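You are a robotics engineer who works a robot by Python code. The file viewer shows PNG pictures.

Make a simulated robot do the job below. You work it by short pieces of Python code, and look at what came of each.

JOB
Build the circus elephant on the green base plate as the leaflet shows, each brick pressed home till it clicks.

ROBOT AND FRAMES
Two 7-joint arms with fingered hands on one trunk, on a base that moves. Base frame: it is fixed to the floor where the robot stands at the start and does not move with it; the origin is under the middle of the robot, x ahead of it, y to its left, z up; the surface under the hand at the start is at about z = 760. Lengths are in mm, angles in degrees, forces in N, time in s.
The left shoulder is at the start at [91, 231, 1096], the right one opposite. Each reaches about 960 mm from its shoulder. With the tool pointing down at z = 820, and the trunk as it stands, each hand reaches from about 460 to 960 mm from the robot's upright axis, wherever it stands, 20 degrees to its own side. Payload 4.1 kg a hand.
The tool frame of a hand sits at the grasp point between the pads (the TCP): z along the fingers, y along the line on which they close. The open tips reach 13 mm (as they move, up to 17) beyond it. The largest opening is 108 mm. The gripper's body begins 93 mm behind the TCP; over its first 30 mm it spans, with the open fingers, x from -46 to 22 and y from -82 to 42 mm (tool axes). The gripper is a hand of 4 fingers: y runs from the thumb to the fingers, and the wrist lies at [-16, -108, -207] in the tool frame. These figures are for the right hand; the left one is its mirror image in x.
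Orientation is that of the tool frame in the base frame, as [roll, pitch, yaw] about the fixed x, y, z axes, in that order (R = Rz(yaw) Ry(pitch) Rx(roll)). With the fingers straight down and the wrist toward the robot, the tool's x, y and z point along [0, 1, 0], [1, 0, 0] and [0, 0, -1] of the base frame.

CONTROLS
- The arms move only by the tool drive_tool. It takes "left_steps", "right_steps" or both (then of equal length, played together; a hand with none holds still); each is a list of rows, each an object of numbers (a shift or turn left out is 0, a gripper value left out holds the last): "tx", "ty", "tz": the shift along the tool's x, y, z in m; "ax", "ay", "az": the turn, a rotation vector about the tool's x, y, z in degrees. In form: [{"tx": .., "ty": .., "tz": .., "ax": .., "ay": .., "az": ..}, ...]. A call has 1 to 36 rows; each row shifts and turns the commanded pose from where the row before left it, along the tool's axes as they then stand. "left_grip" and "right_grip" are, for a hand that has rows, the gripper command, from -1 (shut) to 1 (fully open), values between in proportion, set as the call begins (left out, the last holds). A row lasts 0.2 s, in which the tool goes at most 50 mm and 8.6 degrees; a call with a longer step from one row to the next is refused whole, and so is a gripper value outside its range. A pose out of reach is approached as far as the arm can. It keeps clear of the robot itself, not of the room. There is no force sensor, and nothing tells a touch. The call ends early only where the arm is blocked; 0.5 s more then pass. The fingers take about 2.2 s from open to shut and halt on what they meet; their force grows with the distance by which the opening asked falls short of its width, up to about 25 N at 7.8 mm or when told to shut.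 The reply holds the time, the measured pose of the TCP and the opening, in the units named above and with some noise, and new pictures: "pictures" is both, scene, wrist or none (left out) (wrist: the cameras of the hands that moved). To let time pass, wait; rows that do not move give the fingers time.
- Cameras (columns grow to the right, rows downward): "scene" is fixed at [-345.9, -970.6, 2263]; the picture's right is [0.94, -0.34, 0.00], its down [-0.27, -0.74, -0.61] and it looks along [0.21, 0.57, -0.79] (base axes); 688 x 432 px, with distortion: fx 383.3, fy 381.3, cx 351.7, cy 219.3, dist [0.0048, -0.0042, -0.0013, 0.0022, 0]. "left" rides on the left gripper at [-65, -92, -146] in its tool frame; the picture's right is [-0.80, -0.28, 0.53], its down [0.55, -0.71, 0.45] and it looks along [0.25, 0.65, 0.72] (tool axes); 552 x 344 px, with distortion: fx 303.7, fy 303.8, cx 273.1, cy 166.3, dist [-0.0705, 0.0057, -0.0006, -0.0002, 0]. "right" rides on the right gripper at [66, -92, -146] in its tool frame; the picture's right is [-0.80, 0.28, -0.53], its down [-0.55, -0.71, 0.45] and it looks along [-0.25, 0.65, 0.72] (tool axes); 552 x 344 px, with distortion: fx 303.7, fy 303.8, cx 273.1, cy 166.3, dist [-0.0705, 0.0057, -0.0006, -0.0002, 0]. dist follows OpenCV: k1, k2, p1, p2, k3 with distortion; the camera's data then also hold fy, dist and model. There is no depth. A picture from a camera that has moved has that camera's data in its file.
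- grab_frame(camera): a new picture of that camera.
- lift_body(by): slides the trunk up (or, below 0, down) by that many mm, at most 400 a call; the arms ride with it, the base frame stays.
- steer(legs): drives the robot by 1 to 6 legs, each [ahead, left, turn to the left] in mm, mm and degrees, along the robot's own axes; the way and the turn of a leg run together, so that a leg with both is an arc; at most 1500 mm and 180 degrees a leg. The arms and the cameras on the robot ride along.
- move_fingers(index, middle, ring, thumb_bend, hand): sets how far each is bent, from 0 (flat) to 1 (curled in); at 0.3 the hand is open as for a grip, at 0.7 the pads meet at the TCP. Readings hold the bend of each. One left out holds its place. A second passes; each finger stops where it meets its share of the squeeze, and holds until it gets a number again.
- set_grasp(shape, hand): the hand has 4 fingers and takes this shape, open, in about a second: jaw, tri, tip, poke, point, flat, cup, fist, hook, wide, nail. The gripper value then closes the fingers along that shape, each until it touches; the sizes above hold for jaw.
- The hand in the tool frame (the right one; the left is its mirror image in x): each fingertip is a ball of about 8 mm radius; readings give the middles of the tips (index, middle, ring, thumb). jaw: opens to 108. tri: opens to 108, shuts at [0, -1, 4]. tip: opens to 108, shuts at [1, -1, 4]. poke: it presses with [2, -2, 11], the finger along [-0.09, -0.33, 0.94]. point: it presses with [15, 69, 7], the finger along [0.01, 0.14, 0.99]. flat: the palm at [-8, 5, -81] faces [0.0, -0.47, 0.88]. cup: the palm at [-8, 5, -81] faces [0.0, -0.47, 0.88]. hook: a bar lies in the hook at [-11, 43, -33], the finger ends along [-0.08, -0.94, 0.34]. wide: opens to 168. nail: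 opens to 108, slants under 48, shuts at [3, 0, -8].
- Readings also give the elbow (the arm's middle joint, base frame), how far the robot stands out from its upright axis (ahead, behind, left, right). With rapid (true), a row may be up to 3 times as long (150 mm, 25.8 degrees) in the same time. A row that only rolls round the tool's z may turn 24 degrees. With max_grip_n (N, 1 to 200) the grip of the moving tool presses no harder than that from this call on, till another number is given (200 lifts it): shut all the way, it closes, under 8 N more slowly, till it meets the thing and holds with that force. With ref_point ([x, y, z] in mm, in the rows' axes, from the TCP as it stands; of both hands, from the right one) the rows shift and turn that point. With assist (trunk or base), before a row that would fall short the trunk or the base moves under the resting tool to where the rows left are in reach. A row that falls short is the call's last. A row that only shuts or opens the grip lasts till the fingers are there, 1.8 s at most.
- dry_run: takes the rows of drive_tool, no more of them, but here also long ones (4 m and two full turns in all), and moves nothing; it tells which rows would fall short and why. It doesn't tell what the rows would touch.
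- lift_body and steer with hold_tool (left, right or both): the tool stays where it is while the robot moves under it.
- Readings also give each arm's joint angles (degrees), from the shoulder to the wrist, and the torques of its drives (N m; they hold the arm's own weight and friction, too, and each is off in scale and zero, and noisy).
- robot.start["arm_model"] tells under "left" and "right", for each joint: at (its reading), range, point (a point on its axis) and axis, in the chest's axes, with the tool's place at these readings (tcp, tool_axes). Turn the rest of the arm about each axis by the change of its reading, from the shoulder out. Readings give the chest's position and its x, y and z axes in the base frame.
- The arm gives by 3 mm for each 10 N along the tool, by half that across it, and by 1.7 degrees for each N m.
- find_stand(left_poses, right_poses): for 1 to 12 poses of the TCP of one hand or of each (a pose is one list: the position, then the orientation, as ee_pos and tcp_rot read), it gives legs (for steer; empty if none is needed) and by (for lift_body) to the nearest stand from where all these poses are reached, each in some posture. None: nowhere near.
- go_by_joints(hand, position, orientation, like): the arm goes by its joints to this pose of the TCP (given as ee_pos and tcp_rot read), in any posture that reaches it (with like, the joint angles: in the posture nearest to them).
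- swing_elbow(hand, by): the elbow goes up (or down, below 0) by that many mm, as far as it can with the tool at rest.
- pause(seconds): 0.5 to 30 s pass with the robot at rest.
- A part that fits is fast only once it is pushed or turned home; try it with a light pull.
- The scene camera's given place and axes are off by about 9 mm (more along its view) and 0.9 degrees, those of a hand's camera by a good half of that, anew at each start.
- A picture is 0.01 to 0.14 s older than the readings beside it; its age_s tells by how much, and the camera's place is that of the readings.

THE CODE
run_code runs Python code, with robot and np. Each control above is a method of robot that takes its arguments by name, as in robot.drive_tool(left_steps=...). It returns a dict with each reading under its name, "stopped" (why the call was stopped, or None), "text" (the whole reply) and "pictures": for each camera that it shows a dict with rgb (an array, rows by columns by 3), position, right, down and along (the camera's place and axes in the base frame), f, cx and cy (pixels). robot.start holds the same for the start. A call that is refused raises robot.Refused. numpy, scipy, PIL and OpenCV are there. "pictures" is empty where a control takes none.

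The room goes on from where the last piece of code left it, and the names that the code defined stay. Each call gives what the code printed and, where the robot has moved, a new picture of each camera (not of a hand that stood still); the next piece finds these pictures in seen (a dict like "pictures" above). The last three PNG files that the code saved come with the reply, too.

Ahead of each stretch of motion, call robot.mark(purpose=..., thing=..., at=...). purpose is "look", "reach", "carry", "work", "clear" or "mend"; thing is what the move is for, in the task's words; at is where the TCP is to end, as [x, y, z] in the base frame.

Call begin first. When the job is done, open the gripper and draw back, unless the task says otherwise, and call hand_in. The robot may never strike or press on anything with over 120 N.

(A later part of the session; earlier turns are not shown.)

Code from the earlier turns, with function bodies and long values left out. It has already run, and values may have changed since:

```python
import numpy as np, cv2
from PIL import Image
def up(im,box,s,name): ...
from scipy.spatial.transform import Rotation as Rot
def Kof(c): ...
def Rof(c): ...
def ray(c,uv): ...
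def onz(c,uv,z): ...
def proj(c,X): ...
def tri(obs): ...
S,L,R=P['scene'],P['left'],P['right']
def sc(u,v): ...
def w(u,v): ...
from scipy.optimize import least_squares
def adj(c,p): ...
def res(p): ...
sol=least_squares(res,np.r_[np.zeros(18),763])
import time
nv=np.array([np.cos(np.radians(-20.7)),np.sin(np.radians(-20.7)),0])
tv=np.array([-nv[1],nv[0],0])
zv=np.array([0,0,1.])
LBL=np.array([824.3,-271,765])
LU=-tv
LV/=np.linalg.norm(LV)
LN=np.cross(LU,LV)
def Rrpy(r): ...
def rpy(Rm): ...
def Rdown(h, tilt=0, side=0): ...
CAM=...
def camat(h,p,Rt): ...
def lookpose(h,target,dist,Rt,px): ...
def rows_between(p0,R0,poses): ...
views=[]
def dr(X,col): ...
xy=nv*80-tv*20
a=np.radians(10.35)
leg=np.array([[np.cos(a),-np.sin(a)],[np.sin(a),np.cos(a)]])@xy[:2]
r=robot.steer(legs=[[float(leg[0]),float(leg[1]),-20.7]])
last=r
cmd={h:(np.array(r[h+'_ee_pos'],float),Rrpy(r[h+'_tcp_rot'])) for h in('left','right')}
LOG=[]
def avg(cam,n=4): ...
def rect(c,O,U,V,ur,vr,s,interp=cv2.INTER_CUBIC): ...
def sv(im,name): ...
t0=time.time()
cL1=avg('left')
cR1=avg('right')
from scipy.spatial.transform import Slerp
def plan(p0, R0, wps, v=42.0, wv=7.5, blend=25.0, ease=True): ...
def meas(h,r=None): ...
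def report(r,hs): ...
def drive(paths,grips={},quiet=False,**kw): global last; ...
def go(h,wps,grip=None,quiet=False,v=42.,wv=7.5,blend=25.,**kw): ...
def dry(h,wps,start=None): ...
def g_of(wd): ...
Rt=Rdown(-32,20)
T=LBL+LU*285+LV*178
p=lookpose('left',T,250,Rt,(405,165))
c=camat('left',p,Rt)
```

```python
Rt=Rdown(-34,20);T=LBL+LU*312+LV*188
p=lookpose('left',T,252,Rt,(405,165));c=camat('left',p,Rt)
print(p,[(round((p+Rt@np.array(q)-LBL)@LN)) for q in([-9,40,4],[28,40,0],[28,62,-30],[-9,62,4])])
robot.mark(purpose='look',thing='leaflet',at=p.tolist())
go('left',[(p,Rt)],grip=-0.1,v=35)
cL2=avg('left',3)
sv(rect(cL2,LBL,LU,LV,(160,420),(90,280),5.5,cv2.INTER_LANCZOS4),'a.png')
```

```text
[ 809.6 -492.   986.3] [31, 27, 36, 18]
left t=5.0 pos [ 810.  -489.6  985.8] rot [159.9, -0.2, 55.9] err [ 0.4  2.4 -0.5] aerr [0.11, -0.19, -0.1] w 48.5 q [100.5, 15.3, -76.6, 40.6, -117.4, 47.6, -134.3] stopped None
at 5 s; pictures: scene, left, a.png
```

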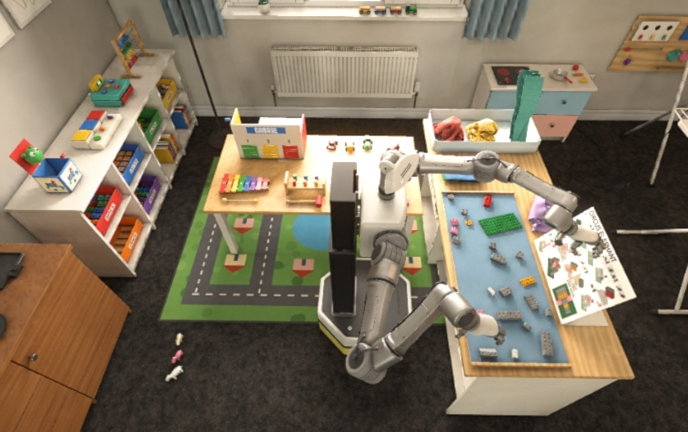

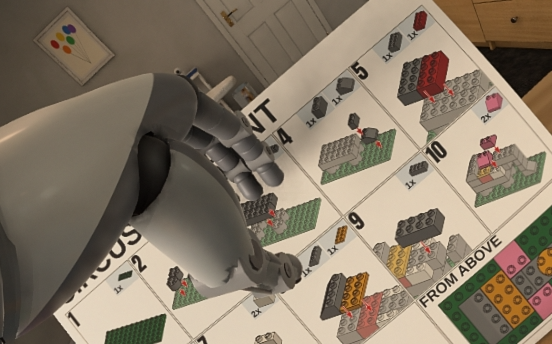

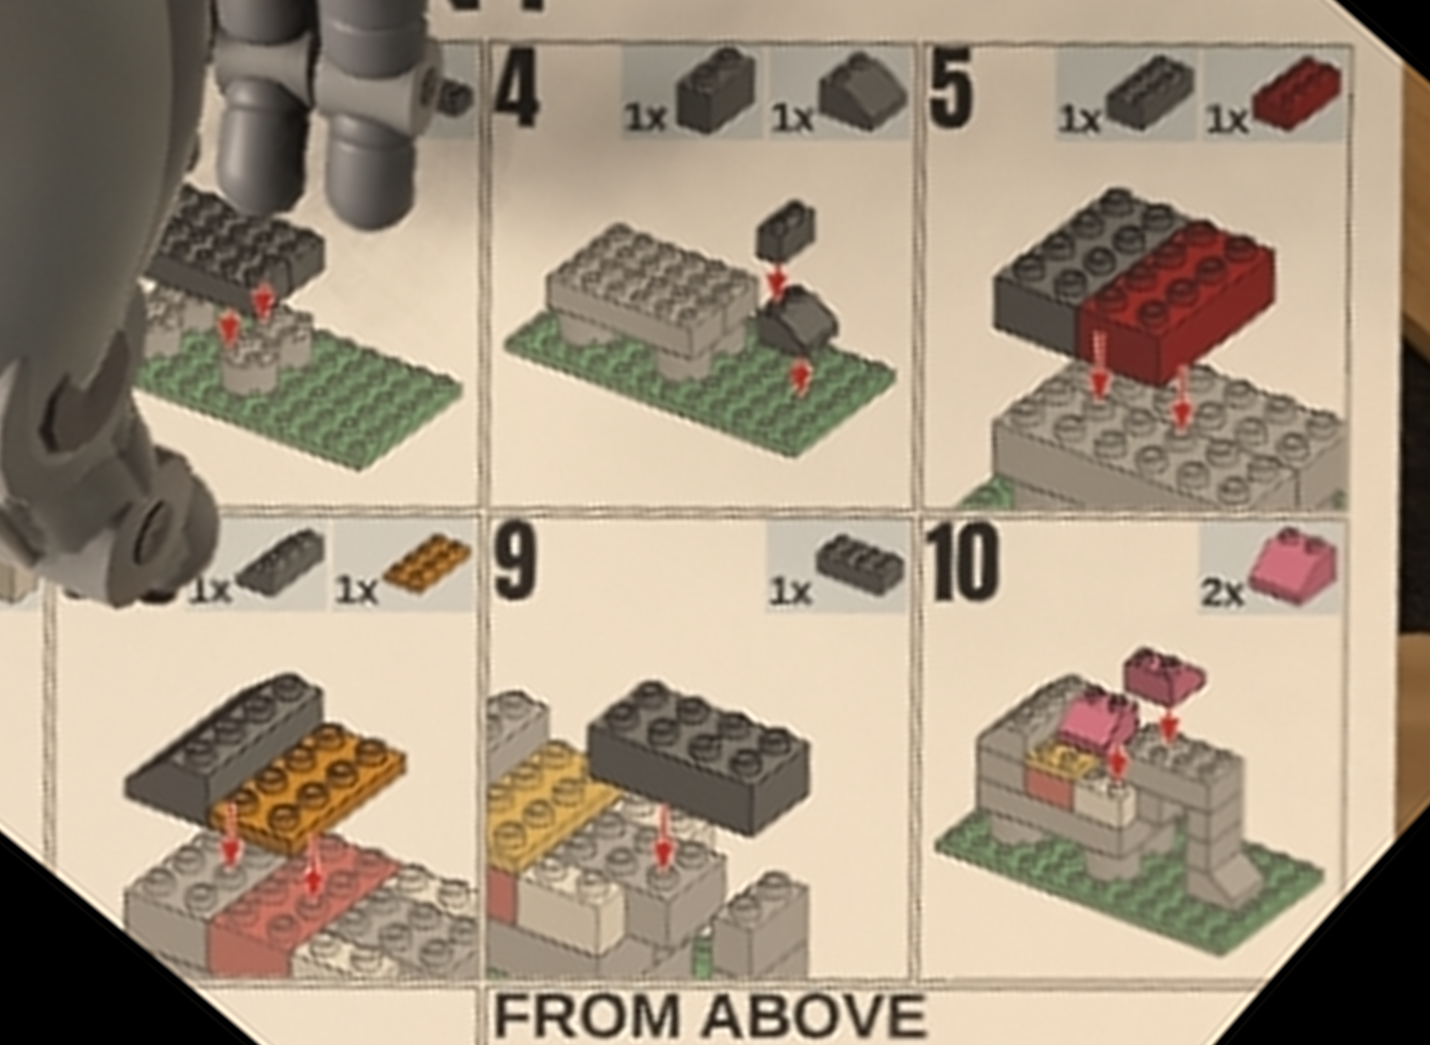

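```python
def topmap(c,z,nr,tr,s,grid=50):
    im=np.clip(rect(c,np.array([0,0,z]),-tv,nv,(-tr[1],-tr[0]),nr,s),0,255).astype(np.uint8).copy()
    for t in range(int(np.ceil(tr[0]/grid))*grid,tr[1],grid):
        x=int((tr[1]-t)*s);cv2.line(im,(x,0),(x,12),(255,255,255),1);cv2.putText(im,str(t),(x-12,26),0,.4,(255,255,255),1)
    for n in range(int(np.ceil(nr[0]/grid))*grid,nr[1],grid):
        y=int((nr[1]-n)*s);cv2.line(im,(0,y),(12,y),(255,255,255),1);cv2.putText(im,str(n),(14,y+4),0,.4,(255,255,255),1)
    return im
cS=avg('scene',8);cS2=adj(cS,sol.x[:6])
sv(topmap(cS2,783,(440,900),(-600,370),1.6),'a.png')
sv(np.vstack([topmap(cL1,783,(440,900),(-600,370),1.3),topmap(cR1,783,(440,900),(-600,370),1.3)]),'b.png')
sv(rect(cL2,LBL,LU,LV,(230,420),(0,100),6,cv2.INTER_LANCZOS4),'c.png')
```

```text
at 5 s; pictures: a.png, b.png, c.png
```

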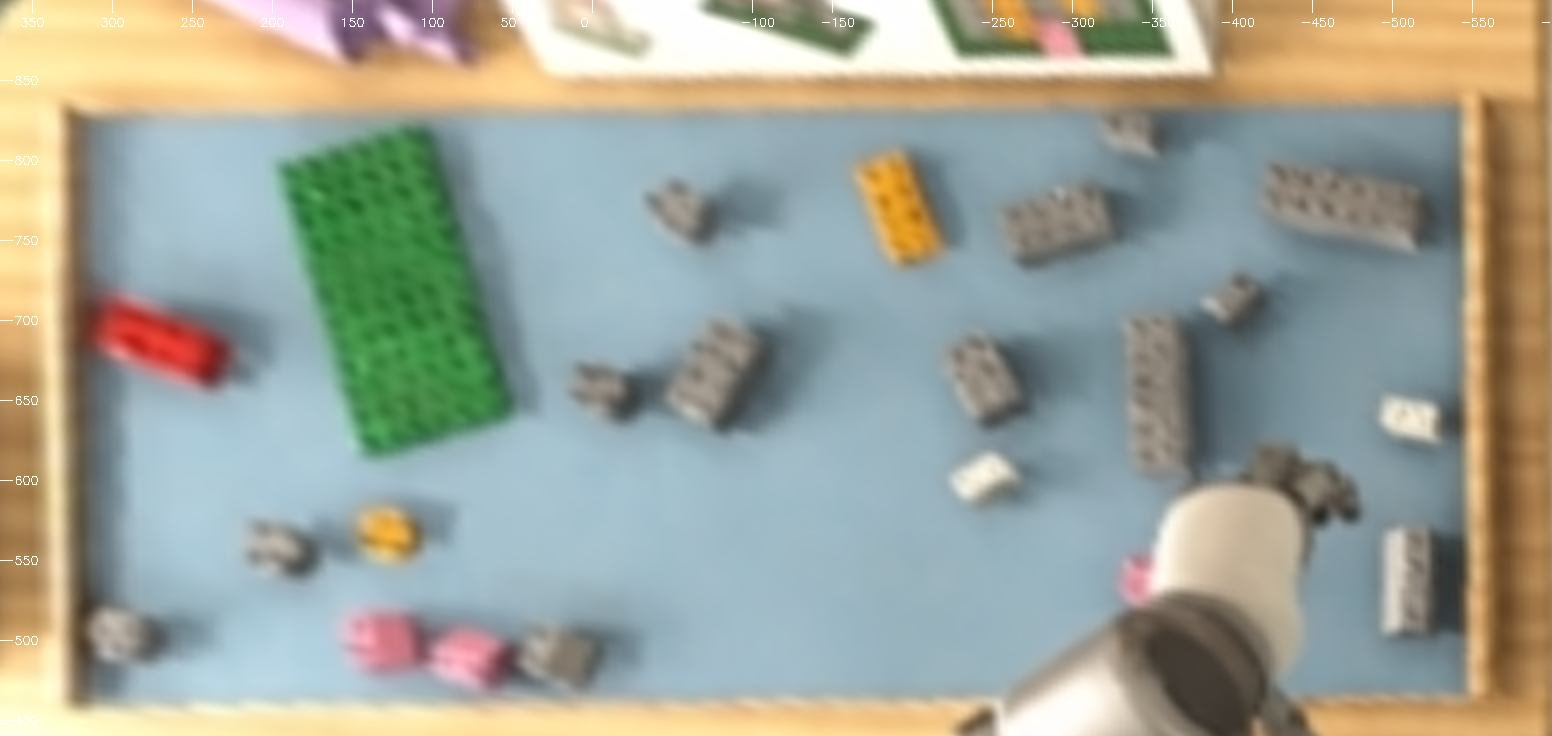

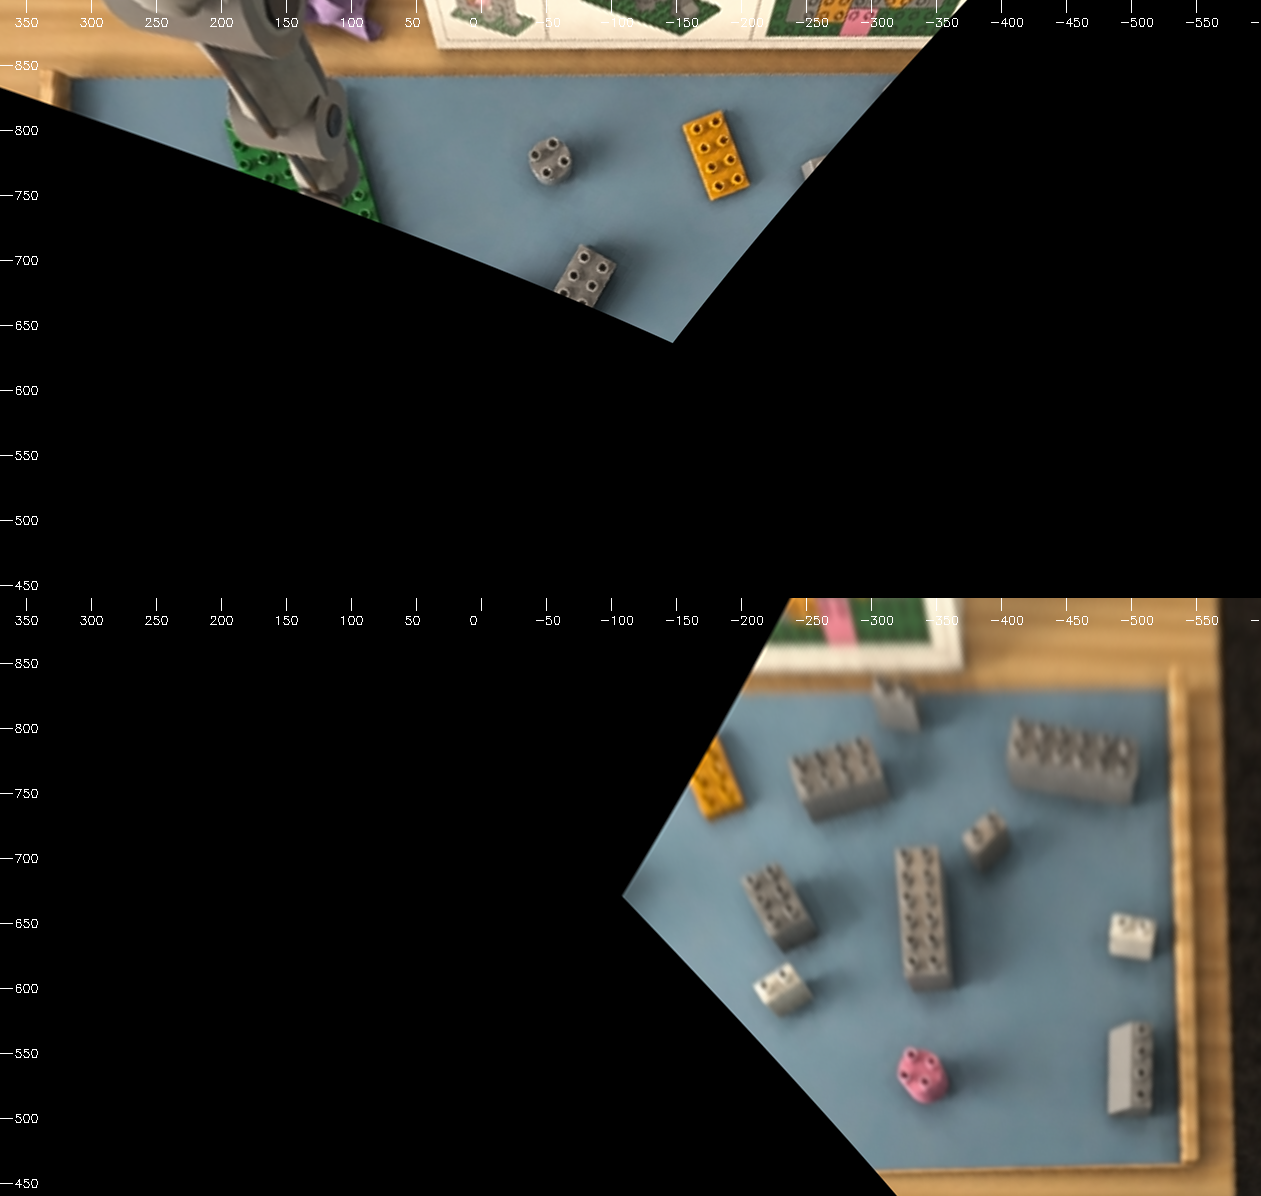

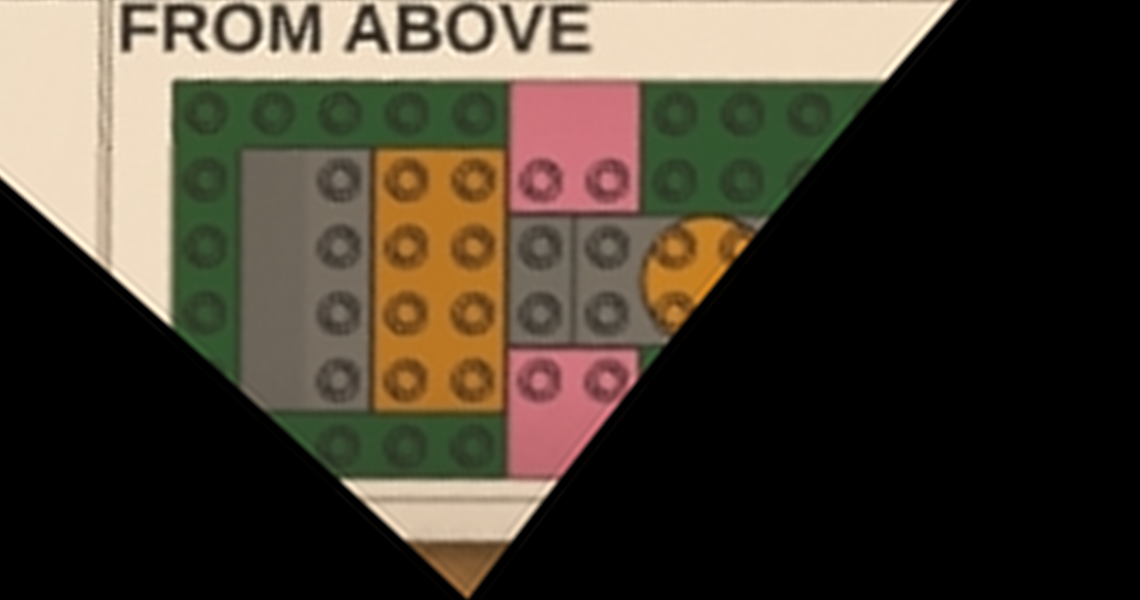

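```python
np.set_printoptions(suppress=True,precision=2,linewidth=170)
for i in range(6):
    r=robot.grab_frame(camera='left');c=r['pictures']['left']
    print(r.get('t'),r.get('left_ee_pos'),r.get('left_tcp_rot'),c['position'],c['along'].tolist(),c['age_s'])
print(r['text']);print(last['text'])
print(np.std(r['pictures']['left']['rgb'].astype(float)-cL2['rgb']))
import os;print(os.cpu_count())
```

```text
None None None [ 658.9 -468.3 1089.7] [0.8495, -0.2735, -0.451] 0.097
None None None [ 658.9 -468.3 1089.7] [0.8495, -0.2735, -0.451] 0.097
None None None [ 658.9 -468.3 1089.7] [0.8495, -0.2735, -0.451] 0.097
None None None [ 658.9 -468.3 1089.7] [0.8495, -0.2735, -0.451] 0.097
None None None [ 658.9 -468.3 1089.7] [0.8495, -0.2735, -0.451] 0.097
None None None [ 658.9 -468.3 1089.7] [0.8495, -0.2735, -0.451] 0.097
taken
t: 5.0
left_ee_pos: [810.0, -489.6, 985.8]
left_tcp_rot: [159.9, -0.2, 55.9]
left_width: 48.5
left_shape: jaw
left_bend: [0.52, 0.52, 0.52, 0.52]
left_fingertips: [[-8.5, 33.0, 4.3], [10.2, 32.0, 3.8], [27.4, 31.9, 0.0], [3.2, -31.9, 2.7]]
left_joint angles: [100.5, 15.3, -76.6, 40.6, -117.4, 47.6, -134.3]
left_joint torques: [19.55, 5.49, 7.64, -1.48, 0.2, -1.44, -0.31]
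left_elbow: [561.9, -53.0, 1152.4]
right_ee_pos: [202.7, -658.9, 1056.1]
right_tcp_rot: [179.9, -0.2, 69.3]
right_width: 107.7
right_shape: jaw
right_bend: [0.3, 0.3, 0.3, 0.3]
right_fingertips: [[9.3, 61.5, 4.0], [-9.8, 62.1, 4.1], [-27.9, 61.6, -0.7], [-7.3, -60.4, 2.1]]
right_joint angles: [-32.4, 79.0, 75.6, 136.6, 98.2, -93.8, 30.7]
right_joint torques: [1.68, 16.26, 7.24, -2.53, -1.11, 0.73, 0.03]
right_elbow: [-168.0, -614.6, 1046.1]
left joints allow a turn about the tool's z of: [20.0, -40.0]
trunk travel left (down, up): [-575.0, 365.0]
robot x, y, heading: [68.4, -48.4, -20.8]
stands out: [908.0, 289.0, 295.0, 700.0]
chest position: [65.6, -61.6, 1070.0]
chest axes: [[0.9357, -0.3527, -0.0032], [0.3527, 0.9357, 0.0124], [-0.0014, -0.0128, 0.9999]]
0.8870761075455849
2
at 5 s; pictures: none, as the robot has not moved
```

```python
def parse(txt):
    import ast;d={}
    for l in txt.split('\n'):
        if ': ' in l:
            k,v=l.split(': ',1)
            try:d[k]=ast.literal_eval(v)
            except Exception:pass
    return d
st1={'left_ee_pos':[695.6,-289.0,1071.6],'left_tcp_rot':[-180,-.1,69.4],'right_ee_pos':[202.6,-658.7,1056.3],'right_tcp_rot':[179.9,-.2,69.3],'left_joint angles':[107.3,42.7,-74.4,79.9,-101.1,81.5,-118.1],'right_joint angles':[-32.5,79.0,75.5,136.5,98.1,-93.8,30.6],'chest position':[64.9,-59.6,1068.6],'chest axes':[[0.9357,-0.3527,-0.0028],[0.3527,0.9356,0.0116],[-0.0015,-0.0119,0.9999]]}
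for h,c,rd in(('left',L,robot.start),('left',cL1,st1),('left',cL2,last),('right',R,robot.start),('right',cR1,st1)):
    p,Rm=meas(h,rd);print(h,Rm.T@(c['position']-p),np.degrees(Rot.from_matrix((Rof(c)@Rm).T@CAM[h]['R']).as_rotvec()))
AM=robot.start['arm_model']
def fk(h,q,rd=None,full=False):
    m=AM[h];Rm=np.eye(3);t=np.zeros(3);pts=[]
    for i in range(7):
        a=np.array(m['axis'][i]);pt=np.array(m['point'][i]);pts.append(Rm@pt+t)
        Ri=Rot.from_rotvec(a/np.linalg.norm(a)*np.radians(q[i]-m['at'][i])).as_matrix()
        t=t+Rm@(pt-Ri@pt);Rm=Rm@Ri
    p=Rm@np.array(m['tcp'])+t;Rt=Rm@np.array(m['tool_axes']).T
    rd=rd or last;C=np.array(rd['chest axes']).T;c0=np.array(rd['chest position'])
    if full: return C@p+c0,C@Rt,np.array(pts)@C.T+c0
    return C@p+c0,C@Rt
for h,rd in(('left',robot.start),('left',st1),('left',last),('right',robot.start),('right',st1),('right',last)):
    p,Rm=fk(h,rd[h+'_joint angles'],rd);pm,Rmm=meas(h,rd);print(h,p-pm,np.degrees(Rot.from_matrix(Rm@Rmm.T).as_rotvec()))
def ik(h,p,Rt,q0,rd=None):
    rg=np.array(AM[h]['range']);q0=np.clip(q0,rg[:,0]+3,rg[:,1]-3);mid=rg.mean(1);half=(rg[:,1]-rg[:,0])/2
    def f(q):
        a,b=fk(h,q,rd);return np.r_[a-p,5*np.degrees(Rot.from_matrix(b@Rt.T).as_rotvec()),0.004*(q-q0),1.0*((q-mid)/half)**4]
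    s=least_squares(f,q0,bounds=(rg[:,0]+2,rg[:,1]-2),max_nfev=60);return s.x,np.linalg.norm(s.fun[:6])
def NT(n,t,z): return nv*n+tv*t+zv*z
for h,hs in(('left',(40,-5,-50,-95,-140)),('right',(-95,-50,-5,40,85))):
  for pt in((660,100),(720,118),(785,135)):
    for hd in hs:
        q,e=ik(h,NT(*pt,800),Rdown(hd),np.array(last[h+'_joint angles']));print(h,pt,hd,np.round(q).astype(int),round(e,1))
```

```text
left [ -65.59  -91.41 -145.53] [-0.  0.  0.]
left [ -65.9   -91.58 -145.12] [-0.13  0.08 -0.09]
left [ -66.71  -92.93 -144.89] [-0.11  0.07 -0.02]
right [  67.55  -92.19 -145.11] [ 0. -0.  0.]
right [  66.58  -91.96 -144.43] [-0.09 -0.28 -0.17]
left [ 2.18  6.69 -3.54] [-0.38  0.25 -0.15]
left [ 5.67  4.88 -4.55] [-0.25  0.24  0.07]
left [ 3.58  2.45 -3.73] [-0.24  0.27 -0.14]
right [1.69 6.65 0.8 ] [-0.38  0.32  0.01]
right [ 4.8   4.28 -1.9 ] [-0.38  0.52  0.06]
right [ 5.66  3.34 -0.13] [-0.34  0.39  0.12]
left (660, 100) 40 [ 105   37 -110   98  -99   85  -38] 0.0
left (660, 100) -5 [  96   51  -98  113 -123   74  -72] 0.0
left (660, 100) -50 [  88   63  -93  112 -117   43 -126] 0.0
left (660, 100) -95 [ 121   41 -145  100 -147  -21 -106] 0.0
left (660, 100) -140 [ 118   32 -145   85 -162  -54 -124] 1.1
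left (720, 118) 40 [ 101   38 -107   88 -101   84  -49] 0.0
left (720, 118) -5 [  93   52  -96  103 -122   69  -83] 0.0
left (720, 118) -50 [  90   61  -99   99 -106   35 -140] 0.0
left (720, 118) -95 [ 118   39 -145   88 -153  -29  -99] 0.0
left (720, 118) -140 [ 112   30 -145   68 -162  -64 -124] 11.9
left (785, 135) 40 [  98   37 -105   74 -103   83  -60] 0.0
left (785, 135) -5 [  91   50  -95   89 -119   63  -94] 0.0
left (785, 135) -50 [  83   58  -91   84  -94   36 -160] 0.0
left (785, 135) -95 [ 112   35 -145   72 -157  -40  -94] 0.0
left (785, 135) -140 [ 103   25 -145   43 -162  -80 -121] 15.9
right (660, 100) -95 [-64 145  71 142  79 -61 166] 353.1
right (660, 100) -50 [-64 145  63 142  52 -50 136] 310.3
right (660, 100) -5 [-64 145  57 139  33 -32 110] 270.2
right (660, 100) 40 [ 65  24 -64 108  52 -68  31] 0.0
right (660, 100) 85 [ 76  25 -67  92  96 -62 -30] 0.0
right (720, 118) -95 [-64 145  69 139  77 -58 164] 384.1
right (720, 118) -50 [-64 145  62 138  51 -47 135] 341.3
right (720, 118) -5 [-64 145  57 134  33 -29 109] 303.9
right (720, 118) 40 [ 63  15 -54  93  52 -72  17] 0.0
right (720, 118) 85 [ 74  15 -56  73  93 -72 -41] 0.0
right (785, 135) -95 [-64 145  68 135  74 -55 161] 419.2
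right (785, 135) -50 [-64 145  62 134  50 -44 133] 377.0
right (785, 135) -5 [-64 145  58 130  34 -27 107] 342.6
right (785, 135) 40 [ 72  13 -59  75  62 -62  10] 0.0
right (785, 135) 85 [ 81   1 -44  38  89 -79 -61] 0.0
at 5 s; pictures: none, as the robot has not moved
```

```python
Rt=Rdown(-15);p=lookpose('left',NT(722,120,765),320,Rt,(415,165));print(p@nv,p@tv,p[2])
c=camat('left',p,Rt);print(proj(c,[[641,-79,765],[832,-95,765],[824,-190,765],[633,-173,765]]))
mid=(cmd['left'][0]-nv*70+tv*70-zv*10,Rdown(-30,14))
dry('left',[mid,(p,Rt)])
robot.mark(purpose='reach',thing='grey round brick (leg 1)',at=NT(557,197,778).tolist())
go('left',[mid,(p,Rt)],grip=0.2,blend=50)
robot.set_grasp(shape='tri',hand='left') if False else None
def snap(cam,n=2,tag=''):
    c=avg(cam,n);c['rd']={k:v for k,v in last.items() if k not in('pictures',)};c['tag']=tag;c['cmd']={h:(cmd[h][0].copy(),cmd[h][1].copy()) for h in cmd};LOG.append(c);return c
c3=snap('left',tag='plate')
sv(cv2.resize(c3['rgb'],None,fx=3,fy=3,interpolation=cv2.INTER_CUBIC),'a.png')
```

```text
654.2649035288321 218.1324737077112 899.9581210332306
[[431.96 271.46]
 [312.9  142.87]
 [372.39  89.25]
 [524.1  195.32]]
6 every row is in reach
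left t=8.7 pos [688.2 -26.2 900.6] rot [179.8, -0.1, 75.0] err [-0.93  1.02  0.64] aerr [0.04, -0.22, -0.0] w 65.5 q [90.4, 78.2, -84.3, 118.1, -113.5, 65.8, -106.6] stopped None
at 9 s; pictures: scene, left, a.png
```

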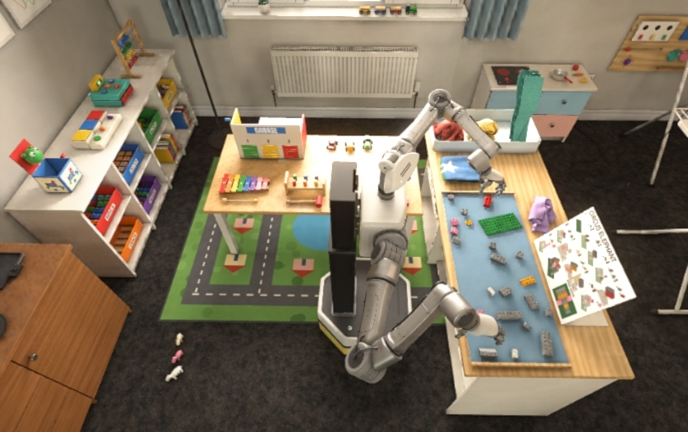

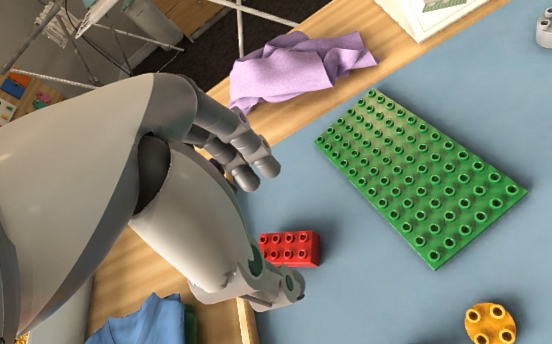

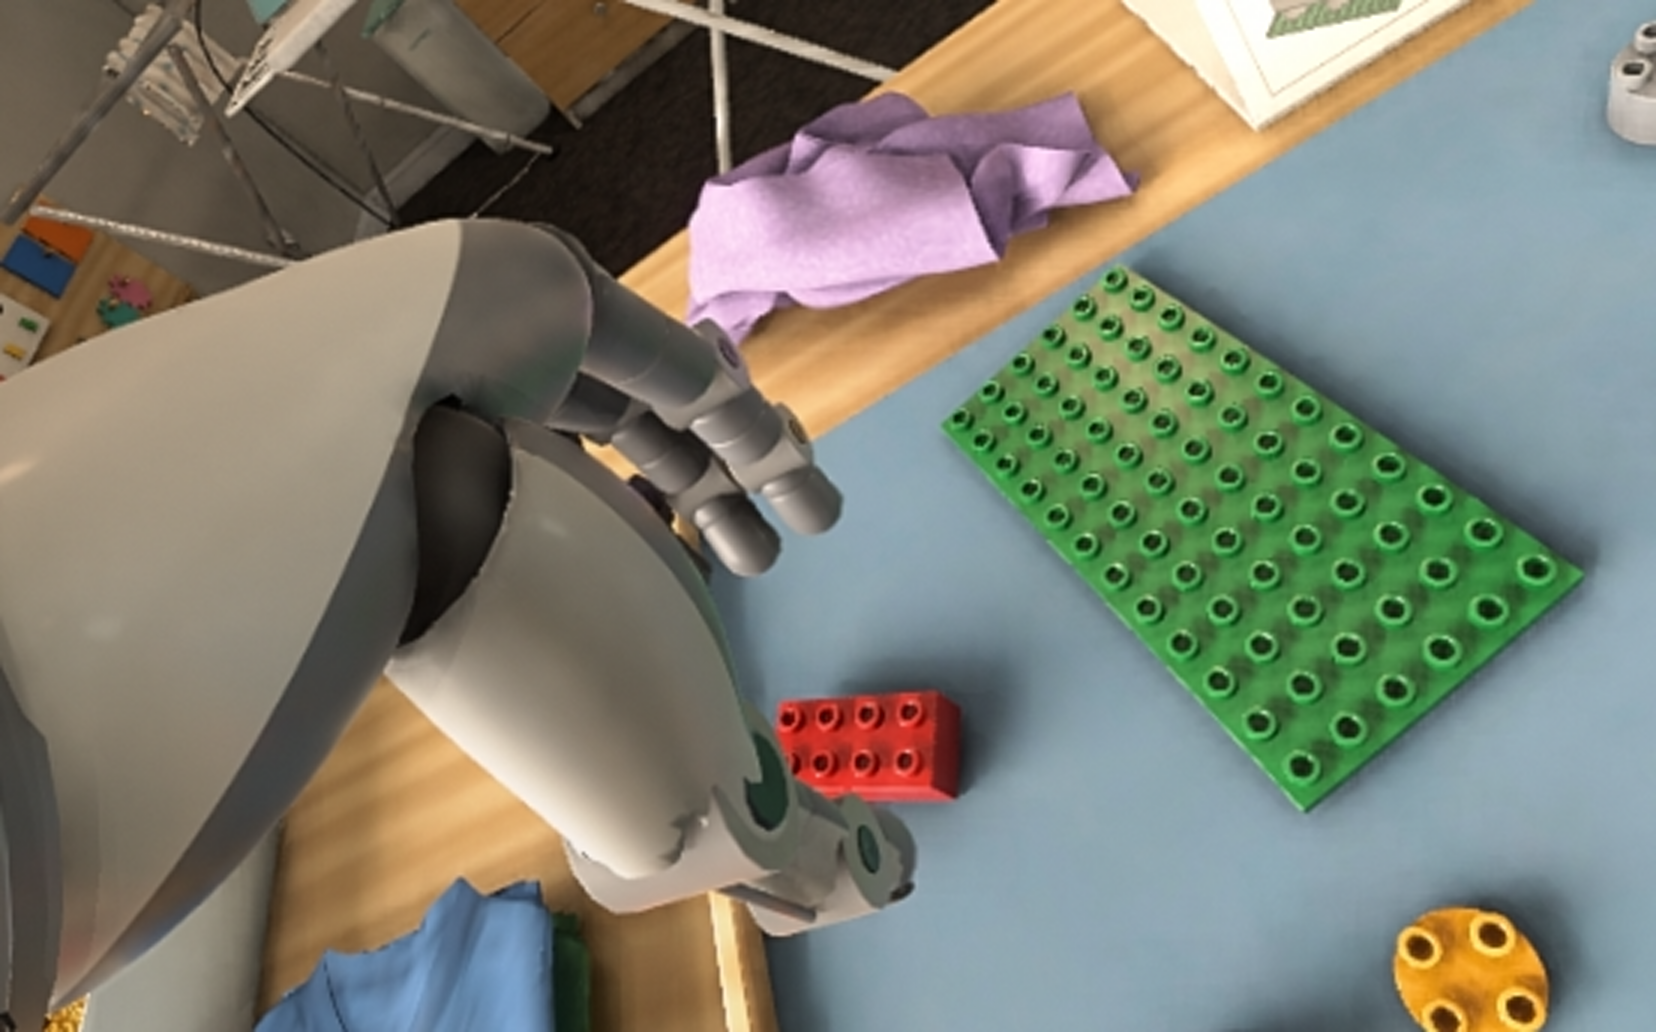

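```python
def w3(u,v,s=3): return [(u+.5)/s-.5,(v+.5)/s-.5]
def pnp(c,obj,img):
    ok,rv,t=cv2.solvePnP(np.array(obj,float),np.array(img,float),Kof(c),np.array(c['dist'],float),flags=cv2.SOLVEPNP_IPPE)
    rv,t=cv2.solvePnPRefineLM(np.array(obj,float),np.array(img,float),Kof(c),np.array(c['dist'],float),rv,t)
    Rm=Rof(c).T@cv2.Rodrigues(rv)[0];p=c['position']+Rof(c).T@t.ravel();return p,Rm
# plate frame: origin at centre of the stud-top plane, x along i (away), y along j (left)
obj=[[-88,40,0],[-88,-40,0],[88,-40,0],[88,40,0]]
p,Rm=pnp(c3,obj,[w3(1302,766),w3(1535,568),w3(1114,278),w3(961,417)]);print(p,rpy(Rm))
sv(rect(c3,p,Rm[:,0],Rm[:,1],(-105,105),(-57,57),7),'a.png')
```

```text
[ 731.92 -133.13  772.09] [-0.17 -0.09 -4.47]
at 9 s; pictures: a.png
```

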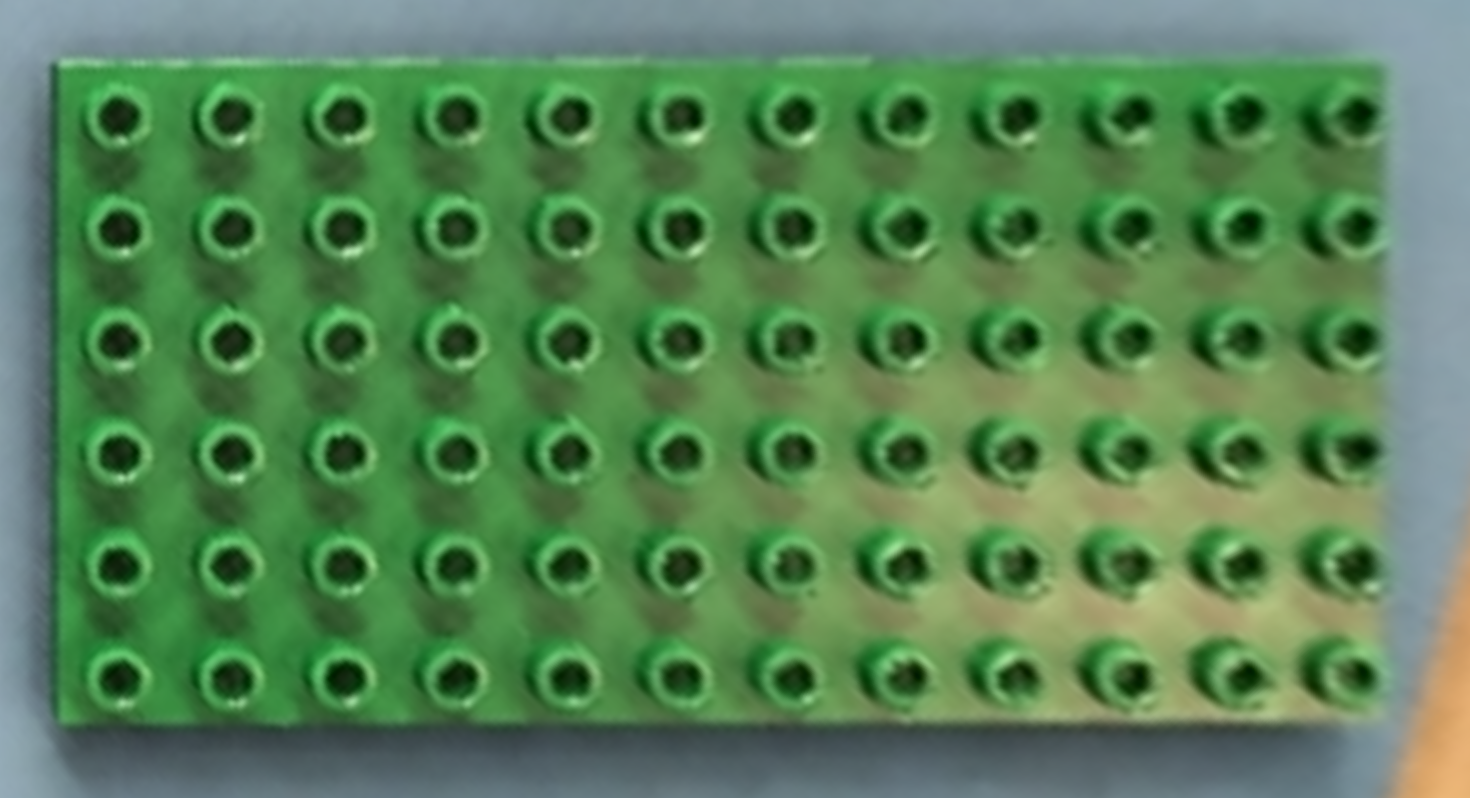

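```python
from scipy.ndimage import gaussian_filter, map_coordinates
def gray(c):
    if 'g' not in c:
        a=c['rgb'].astype(np.float32);c['g']=0.3*a[...,0]+0.59*a[...,1]+0.11*a[...,2]
    return c['g']
_s=6.
_x=np.arange(-28,29)/_s;_r=np.hypot(*np.meshgrid(_x,_x))
def _tm(bl):
    t=gaussian_filter((np.hypot(*np.meshgrid(np.arange(-60,61)/_s,np.arange(-60,61)/_s))>2.9).astype(np.float32),bl*_s)[32:-32,32:-32]
    m=(_r<4.3).astype(np.float32);t=(t-(t*m).sum()/m.sum())*m;return t/np.sqrt((t*t).sum()),m
TM={'left':_tm(.45),'right':_tm(.9)}
def findstud(c,X,Rm,rad=2.5):
    n=int(28+rad*_s);xs=np.arange(-n,n+1)/_s;uu,vv=np.meshgrid(xs,xs)
    m=proj(c,(X+uu[...,None]*Rm[:,0]+vv[...,None]*Rm[:,1]).reshape(-1,3)).reshape(*uu.shape,2).astype(np.float32)
    cc=m[n,n]
    if not(4<cc[0]<547 and 4<cc[1]<339): return None,0
    im=cv2.remap(gray(c),m[...,0],m[...,1],cv2.INTER_CUBIC,borderMode=cv2.BORDER_REPLICATE)
    t,mk=TM[c.get('name','left')]
    a=cv2.matchTemplate(im,t,cv2.TM_CCORR);s1=cv2.matchTemplate(im,mk,cv2.TM_CCORR);s2=cv2.matchTemplate(im*im,mk,cv2.TM_CCORR)
    sc_=a/np.sqrt(np.maximum(s2-s1*s1/mk.sum(),1e-3)+mk.sum()*9)
    j,i=np.unravel_index(np.argmax(sc_),sc_.shape)
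    if min(i,j)==0 or max(i,j)==len(sc_)-1: return None,0
    f=lambda a,b,c_:0.5*(a-c_)/(a-2*b+c_)
    dx=(i+f(*sc_[j,i-1:i+2])-(n-28))/_s;dy=(j+f(*sc_[j-1:j+2,i])-(n-28))/_s
    return proj(c,X+dx*Rm[:,0]+dy*Rm[:,1])[0],float(sc_[j,i])
PG=np.array([[(i-5.5)*16,(j-2.5)*16,0] for i in range(12) for j in range(6)])
def platestuds(c,p,Rm,idx=None,thr=.55,rad=2.5):
    o=[];u=[]
    for k in (range(72) if idx is None else idx):
        uv,s=findstud(c,p+Rm@PG[k],Rm,rad)
        if s>thr:o.append(PG[k]);u.append(uv)
    return np.array(o),np.array(u)
L['name']='left';L['rd']=robot.start;cL1['rd']=st1
pL,RL=pnp(L,obj,[w(1150,709),w(1311,641),w(1109,373),w(988,436)])
CAL=[]
for c,(pp,RR) in((c3,(p,Rm)),(L,(pL,RL))):
    for it in range(2):
        o,u=platestuds(c,pp,RR);pp,RR=pnp(c,o,u)
    print(len(o),pp,rpy(RR),np.std(proj(c,o@RR.T+pp)-u,0));CAL.append((c,o,u))
    pt,Rt=meas('left',c['rd']);print(Rt.T@(c['position']-pt),np.degrees(Rot.from_matrix((Rof(c)@Rt).T@CAM['left']['R']).as_rotvec()))
ims=[]
for c in (L,cL2,c3):
    pt,Rt=meas('left',c.get('rd') or {'left_ee_pos':[810,-489.6,985.8],'left_tcp_rot':[159.9,-.2,55.9]})
    ft=(c.get('rd') or {'left_fingertips':[[-8.5, 33.0, 4.3], [10.2, 32.0, 3.8], [27.4, 31.9, 0.0], [3.2, -31.9, 2.7]]})['left_fingertips']
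    im=np.clip(cv2.resize(c['rgb'].astype(np.float32),None,fx=5,fy=5,interpolation=cv2.INTER_CUBIC)*1.3,0,255).astype(np.uint8)
    for f in ft:
        X=pt+Rt@np.array(f);d=X-c['position'];d/=np.linalg.norm(d);a=np.cross(d,zv);a/=np.linalg.norm(a);b=np.cross(d,a)
        for th in np.arange(0,6.28,.15):
            u=proj(c,X+8*(a*np.cos(th)+b*np.sin(th)))[0];cv2.circle(im,(int((u[0]+.5)*5),int((u[1]+.5)*5)),1,(255,0,0),-1)
    ims.append(im[550:1720,1050:1650])
sv(np.hstack(ims),'a.png')
```

```text
72 [ 731.53 -132.43  773.79] [-0.01 -0.03 -4.41] [0.09 0.09]
[ -64.23  -92.16 -145.13] [-0.07  0.09 -0.08]
72 [ 731.68 -132.28  774.8 ] [ 0.38 -0.29 -4.41] [0.09 0.09]
[ -65.59  -91.41 -145.53] [-0.  0.  0.]
at 9 s; pictures: a.png
```

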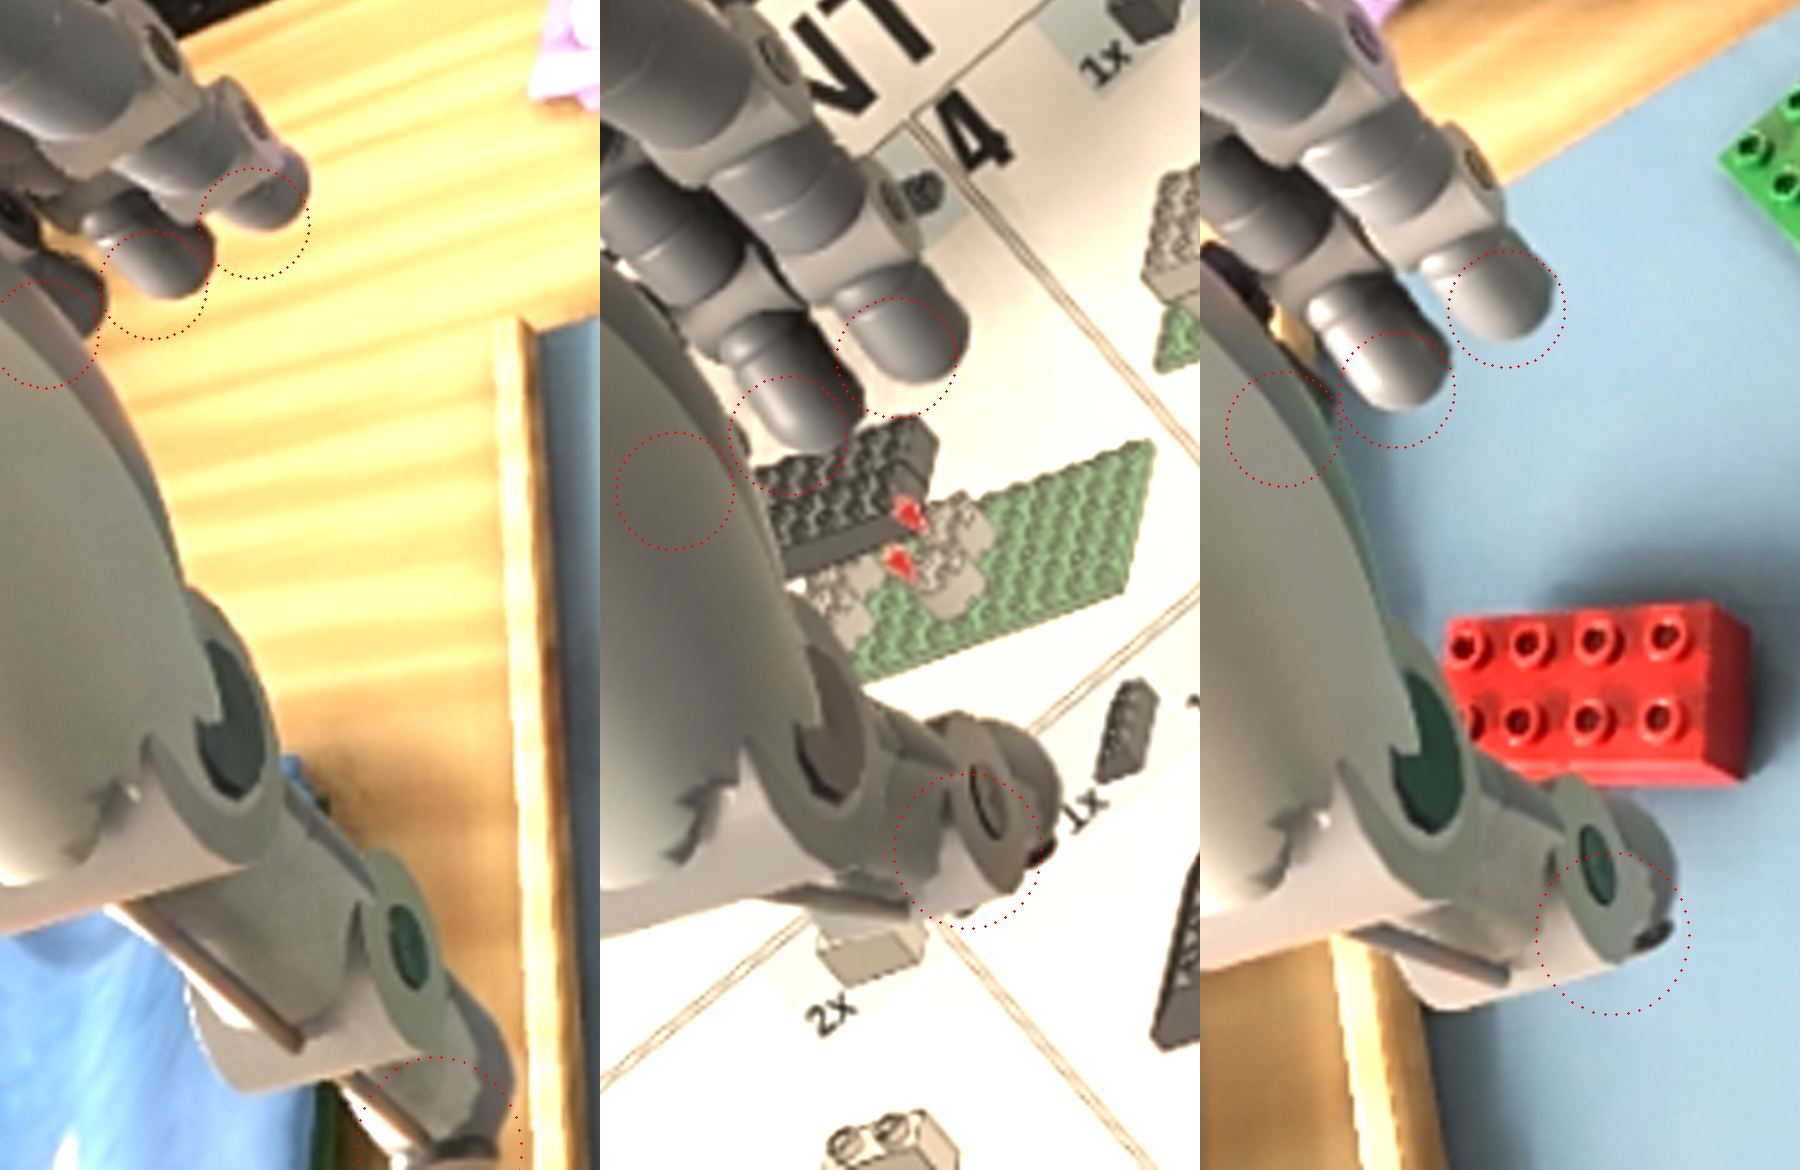

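```python
b3=NT(557,197,785)
Rt=Rdown(20);p=b3+zv*62-Rt[:,1]*5+Rt[:,0]*12
c=camat('left',p,Rt);print(proj(c,[b3,[641,-79,765],[832,-95,765],[824,-190,765],[633,-173,765]]))
dry('left',[(p,Rt)])
go('left',[(p,Rt)])
last=robot.set_grasp(shape='tri',hand='left');print(last['text'])
c4=snap('left',tag='pre leg1')
sv(cv2.resize(c4['rgb'],None,fx=3,fy=3,interpolation=cv2.INTER_CUBIC),'a.png')
```

```text
[[326.41 238.76]
 [408.78 168.72]
 [382.33  17.69]
 [477.63 -20.71]
 [553.6  140.44]]
2 every row is in reach
left t=10.3 pos [581.7  -2.4 847.4] rot [179.4, 0.0, 110.1] err [-0.17  0.64  0.4 ] aerr [0.21, -0.56, 0.1] w 65.5 q [88.7, 66.0, -86.0, 134.2, -117.0, 98.0, -52.1] stopped None
t: 11.2
left_ee_pos: [581.9, -2.6, 847.3]
left_tcp_rot: [179.4, 0.0, 110.0]
left_width: 104.4
left_shape: tri
left_bend: [0.3, 0.3, 0.94, 0.34]
left_fingertips: [[-10.5, 61.2, 4.2], [10.4, 61.7, 4.5], [26.8, -7.5, -57.0], [7.2, -59.5, 2.5]]
left_joint angles: [88.8, 66.0, -86.0, 134.0, -116.9, 98.0, -52.3]
left_joint torques: [11.8, 2.45, 8.19, -0.8, 0.2, 0.33, -0.19]
left_elbow: [583.1, 281.6, 1165.8]
right_ee_pos: [202.1, -659.5, 1054.9]
right_tcp_rot: [179.9, -0.2, 69.4]
right_width: 107.7
right_shape: jaw
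right_bend: [0.3, 0.3, 0.3, 0.3]
right_fingertips: [[9.3, 61.5, 4.0], [-9.8, 62.1, 4.1], [-27.9, 61.6, -0.7], [-7.3, -60.4, 2.1]]
right_joint angles: [-32.5, 78.9, 75.3, 136.3, 98.0, -93.7, 30.4]
right_joint torques: [1.73, 16.25, 7.24, -2.41, -1.1, 0.73, 0.05]
right_elbow: [-166.3, -616.8, 1047.4]
trunk travel left (down, up): [-575.0, 365.0]
robot x, y, heading: [68.4, -48.4, -20.8]
stands out: [530.0, 289.0, 553.0, 698.0]
chest position: [64.2, -58.7, 1068.7]
chest axes: [[0.9358, -0.3527, -0.0023], [0.3527, 0.9357, 0.0111], [-0.0018, -0.0112, 0.9999]]
at 11 s; pictures: scene, left, a.png
```

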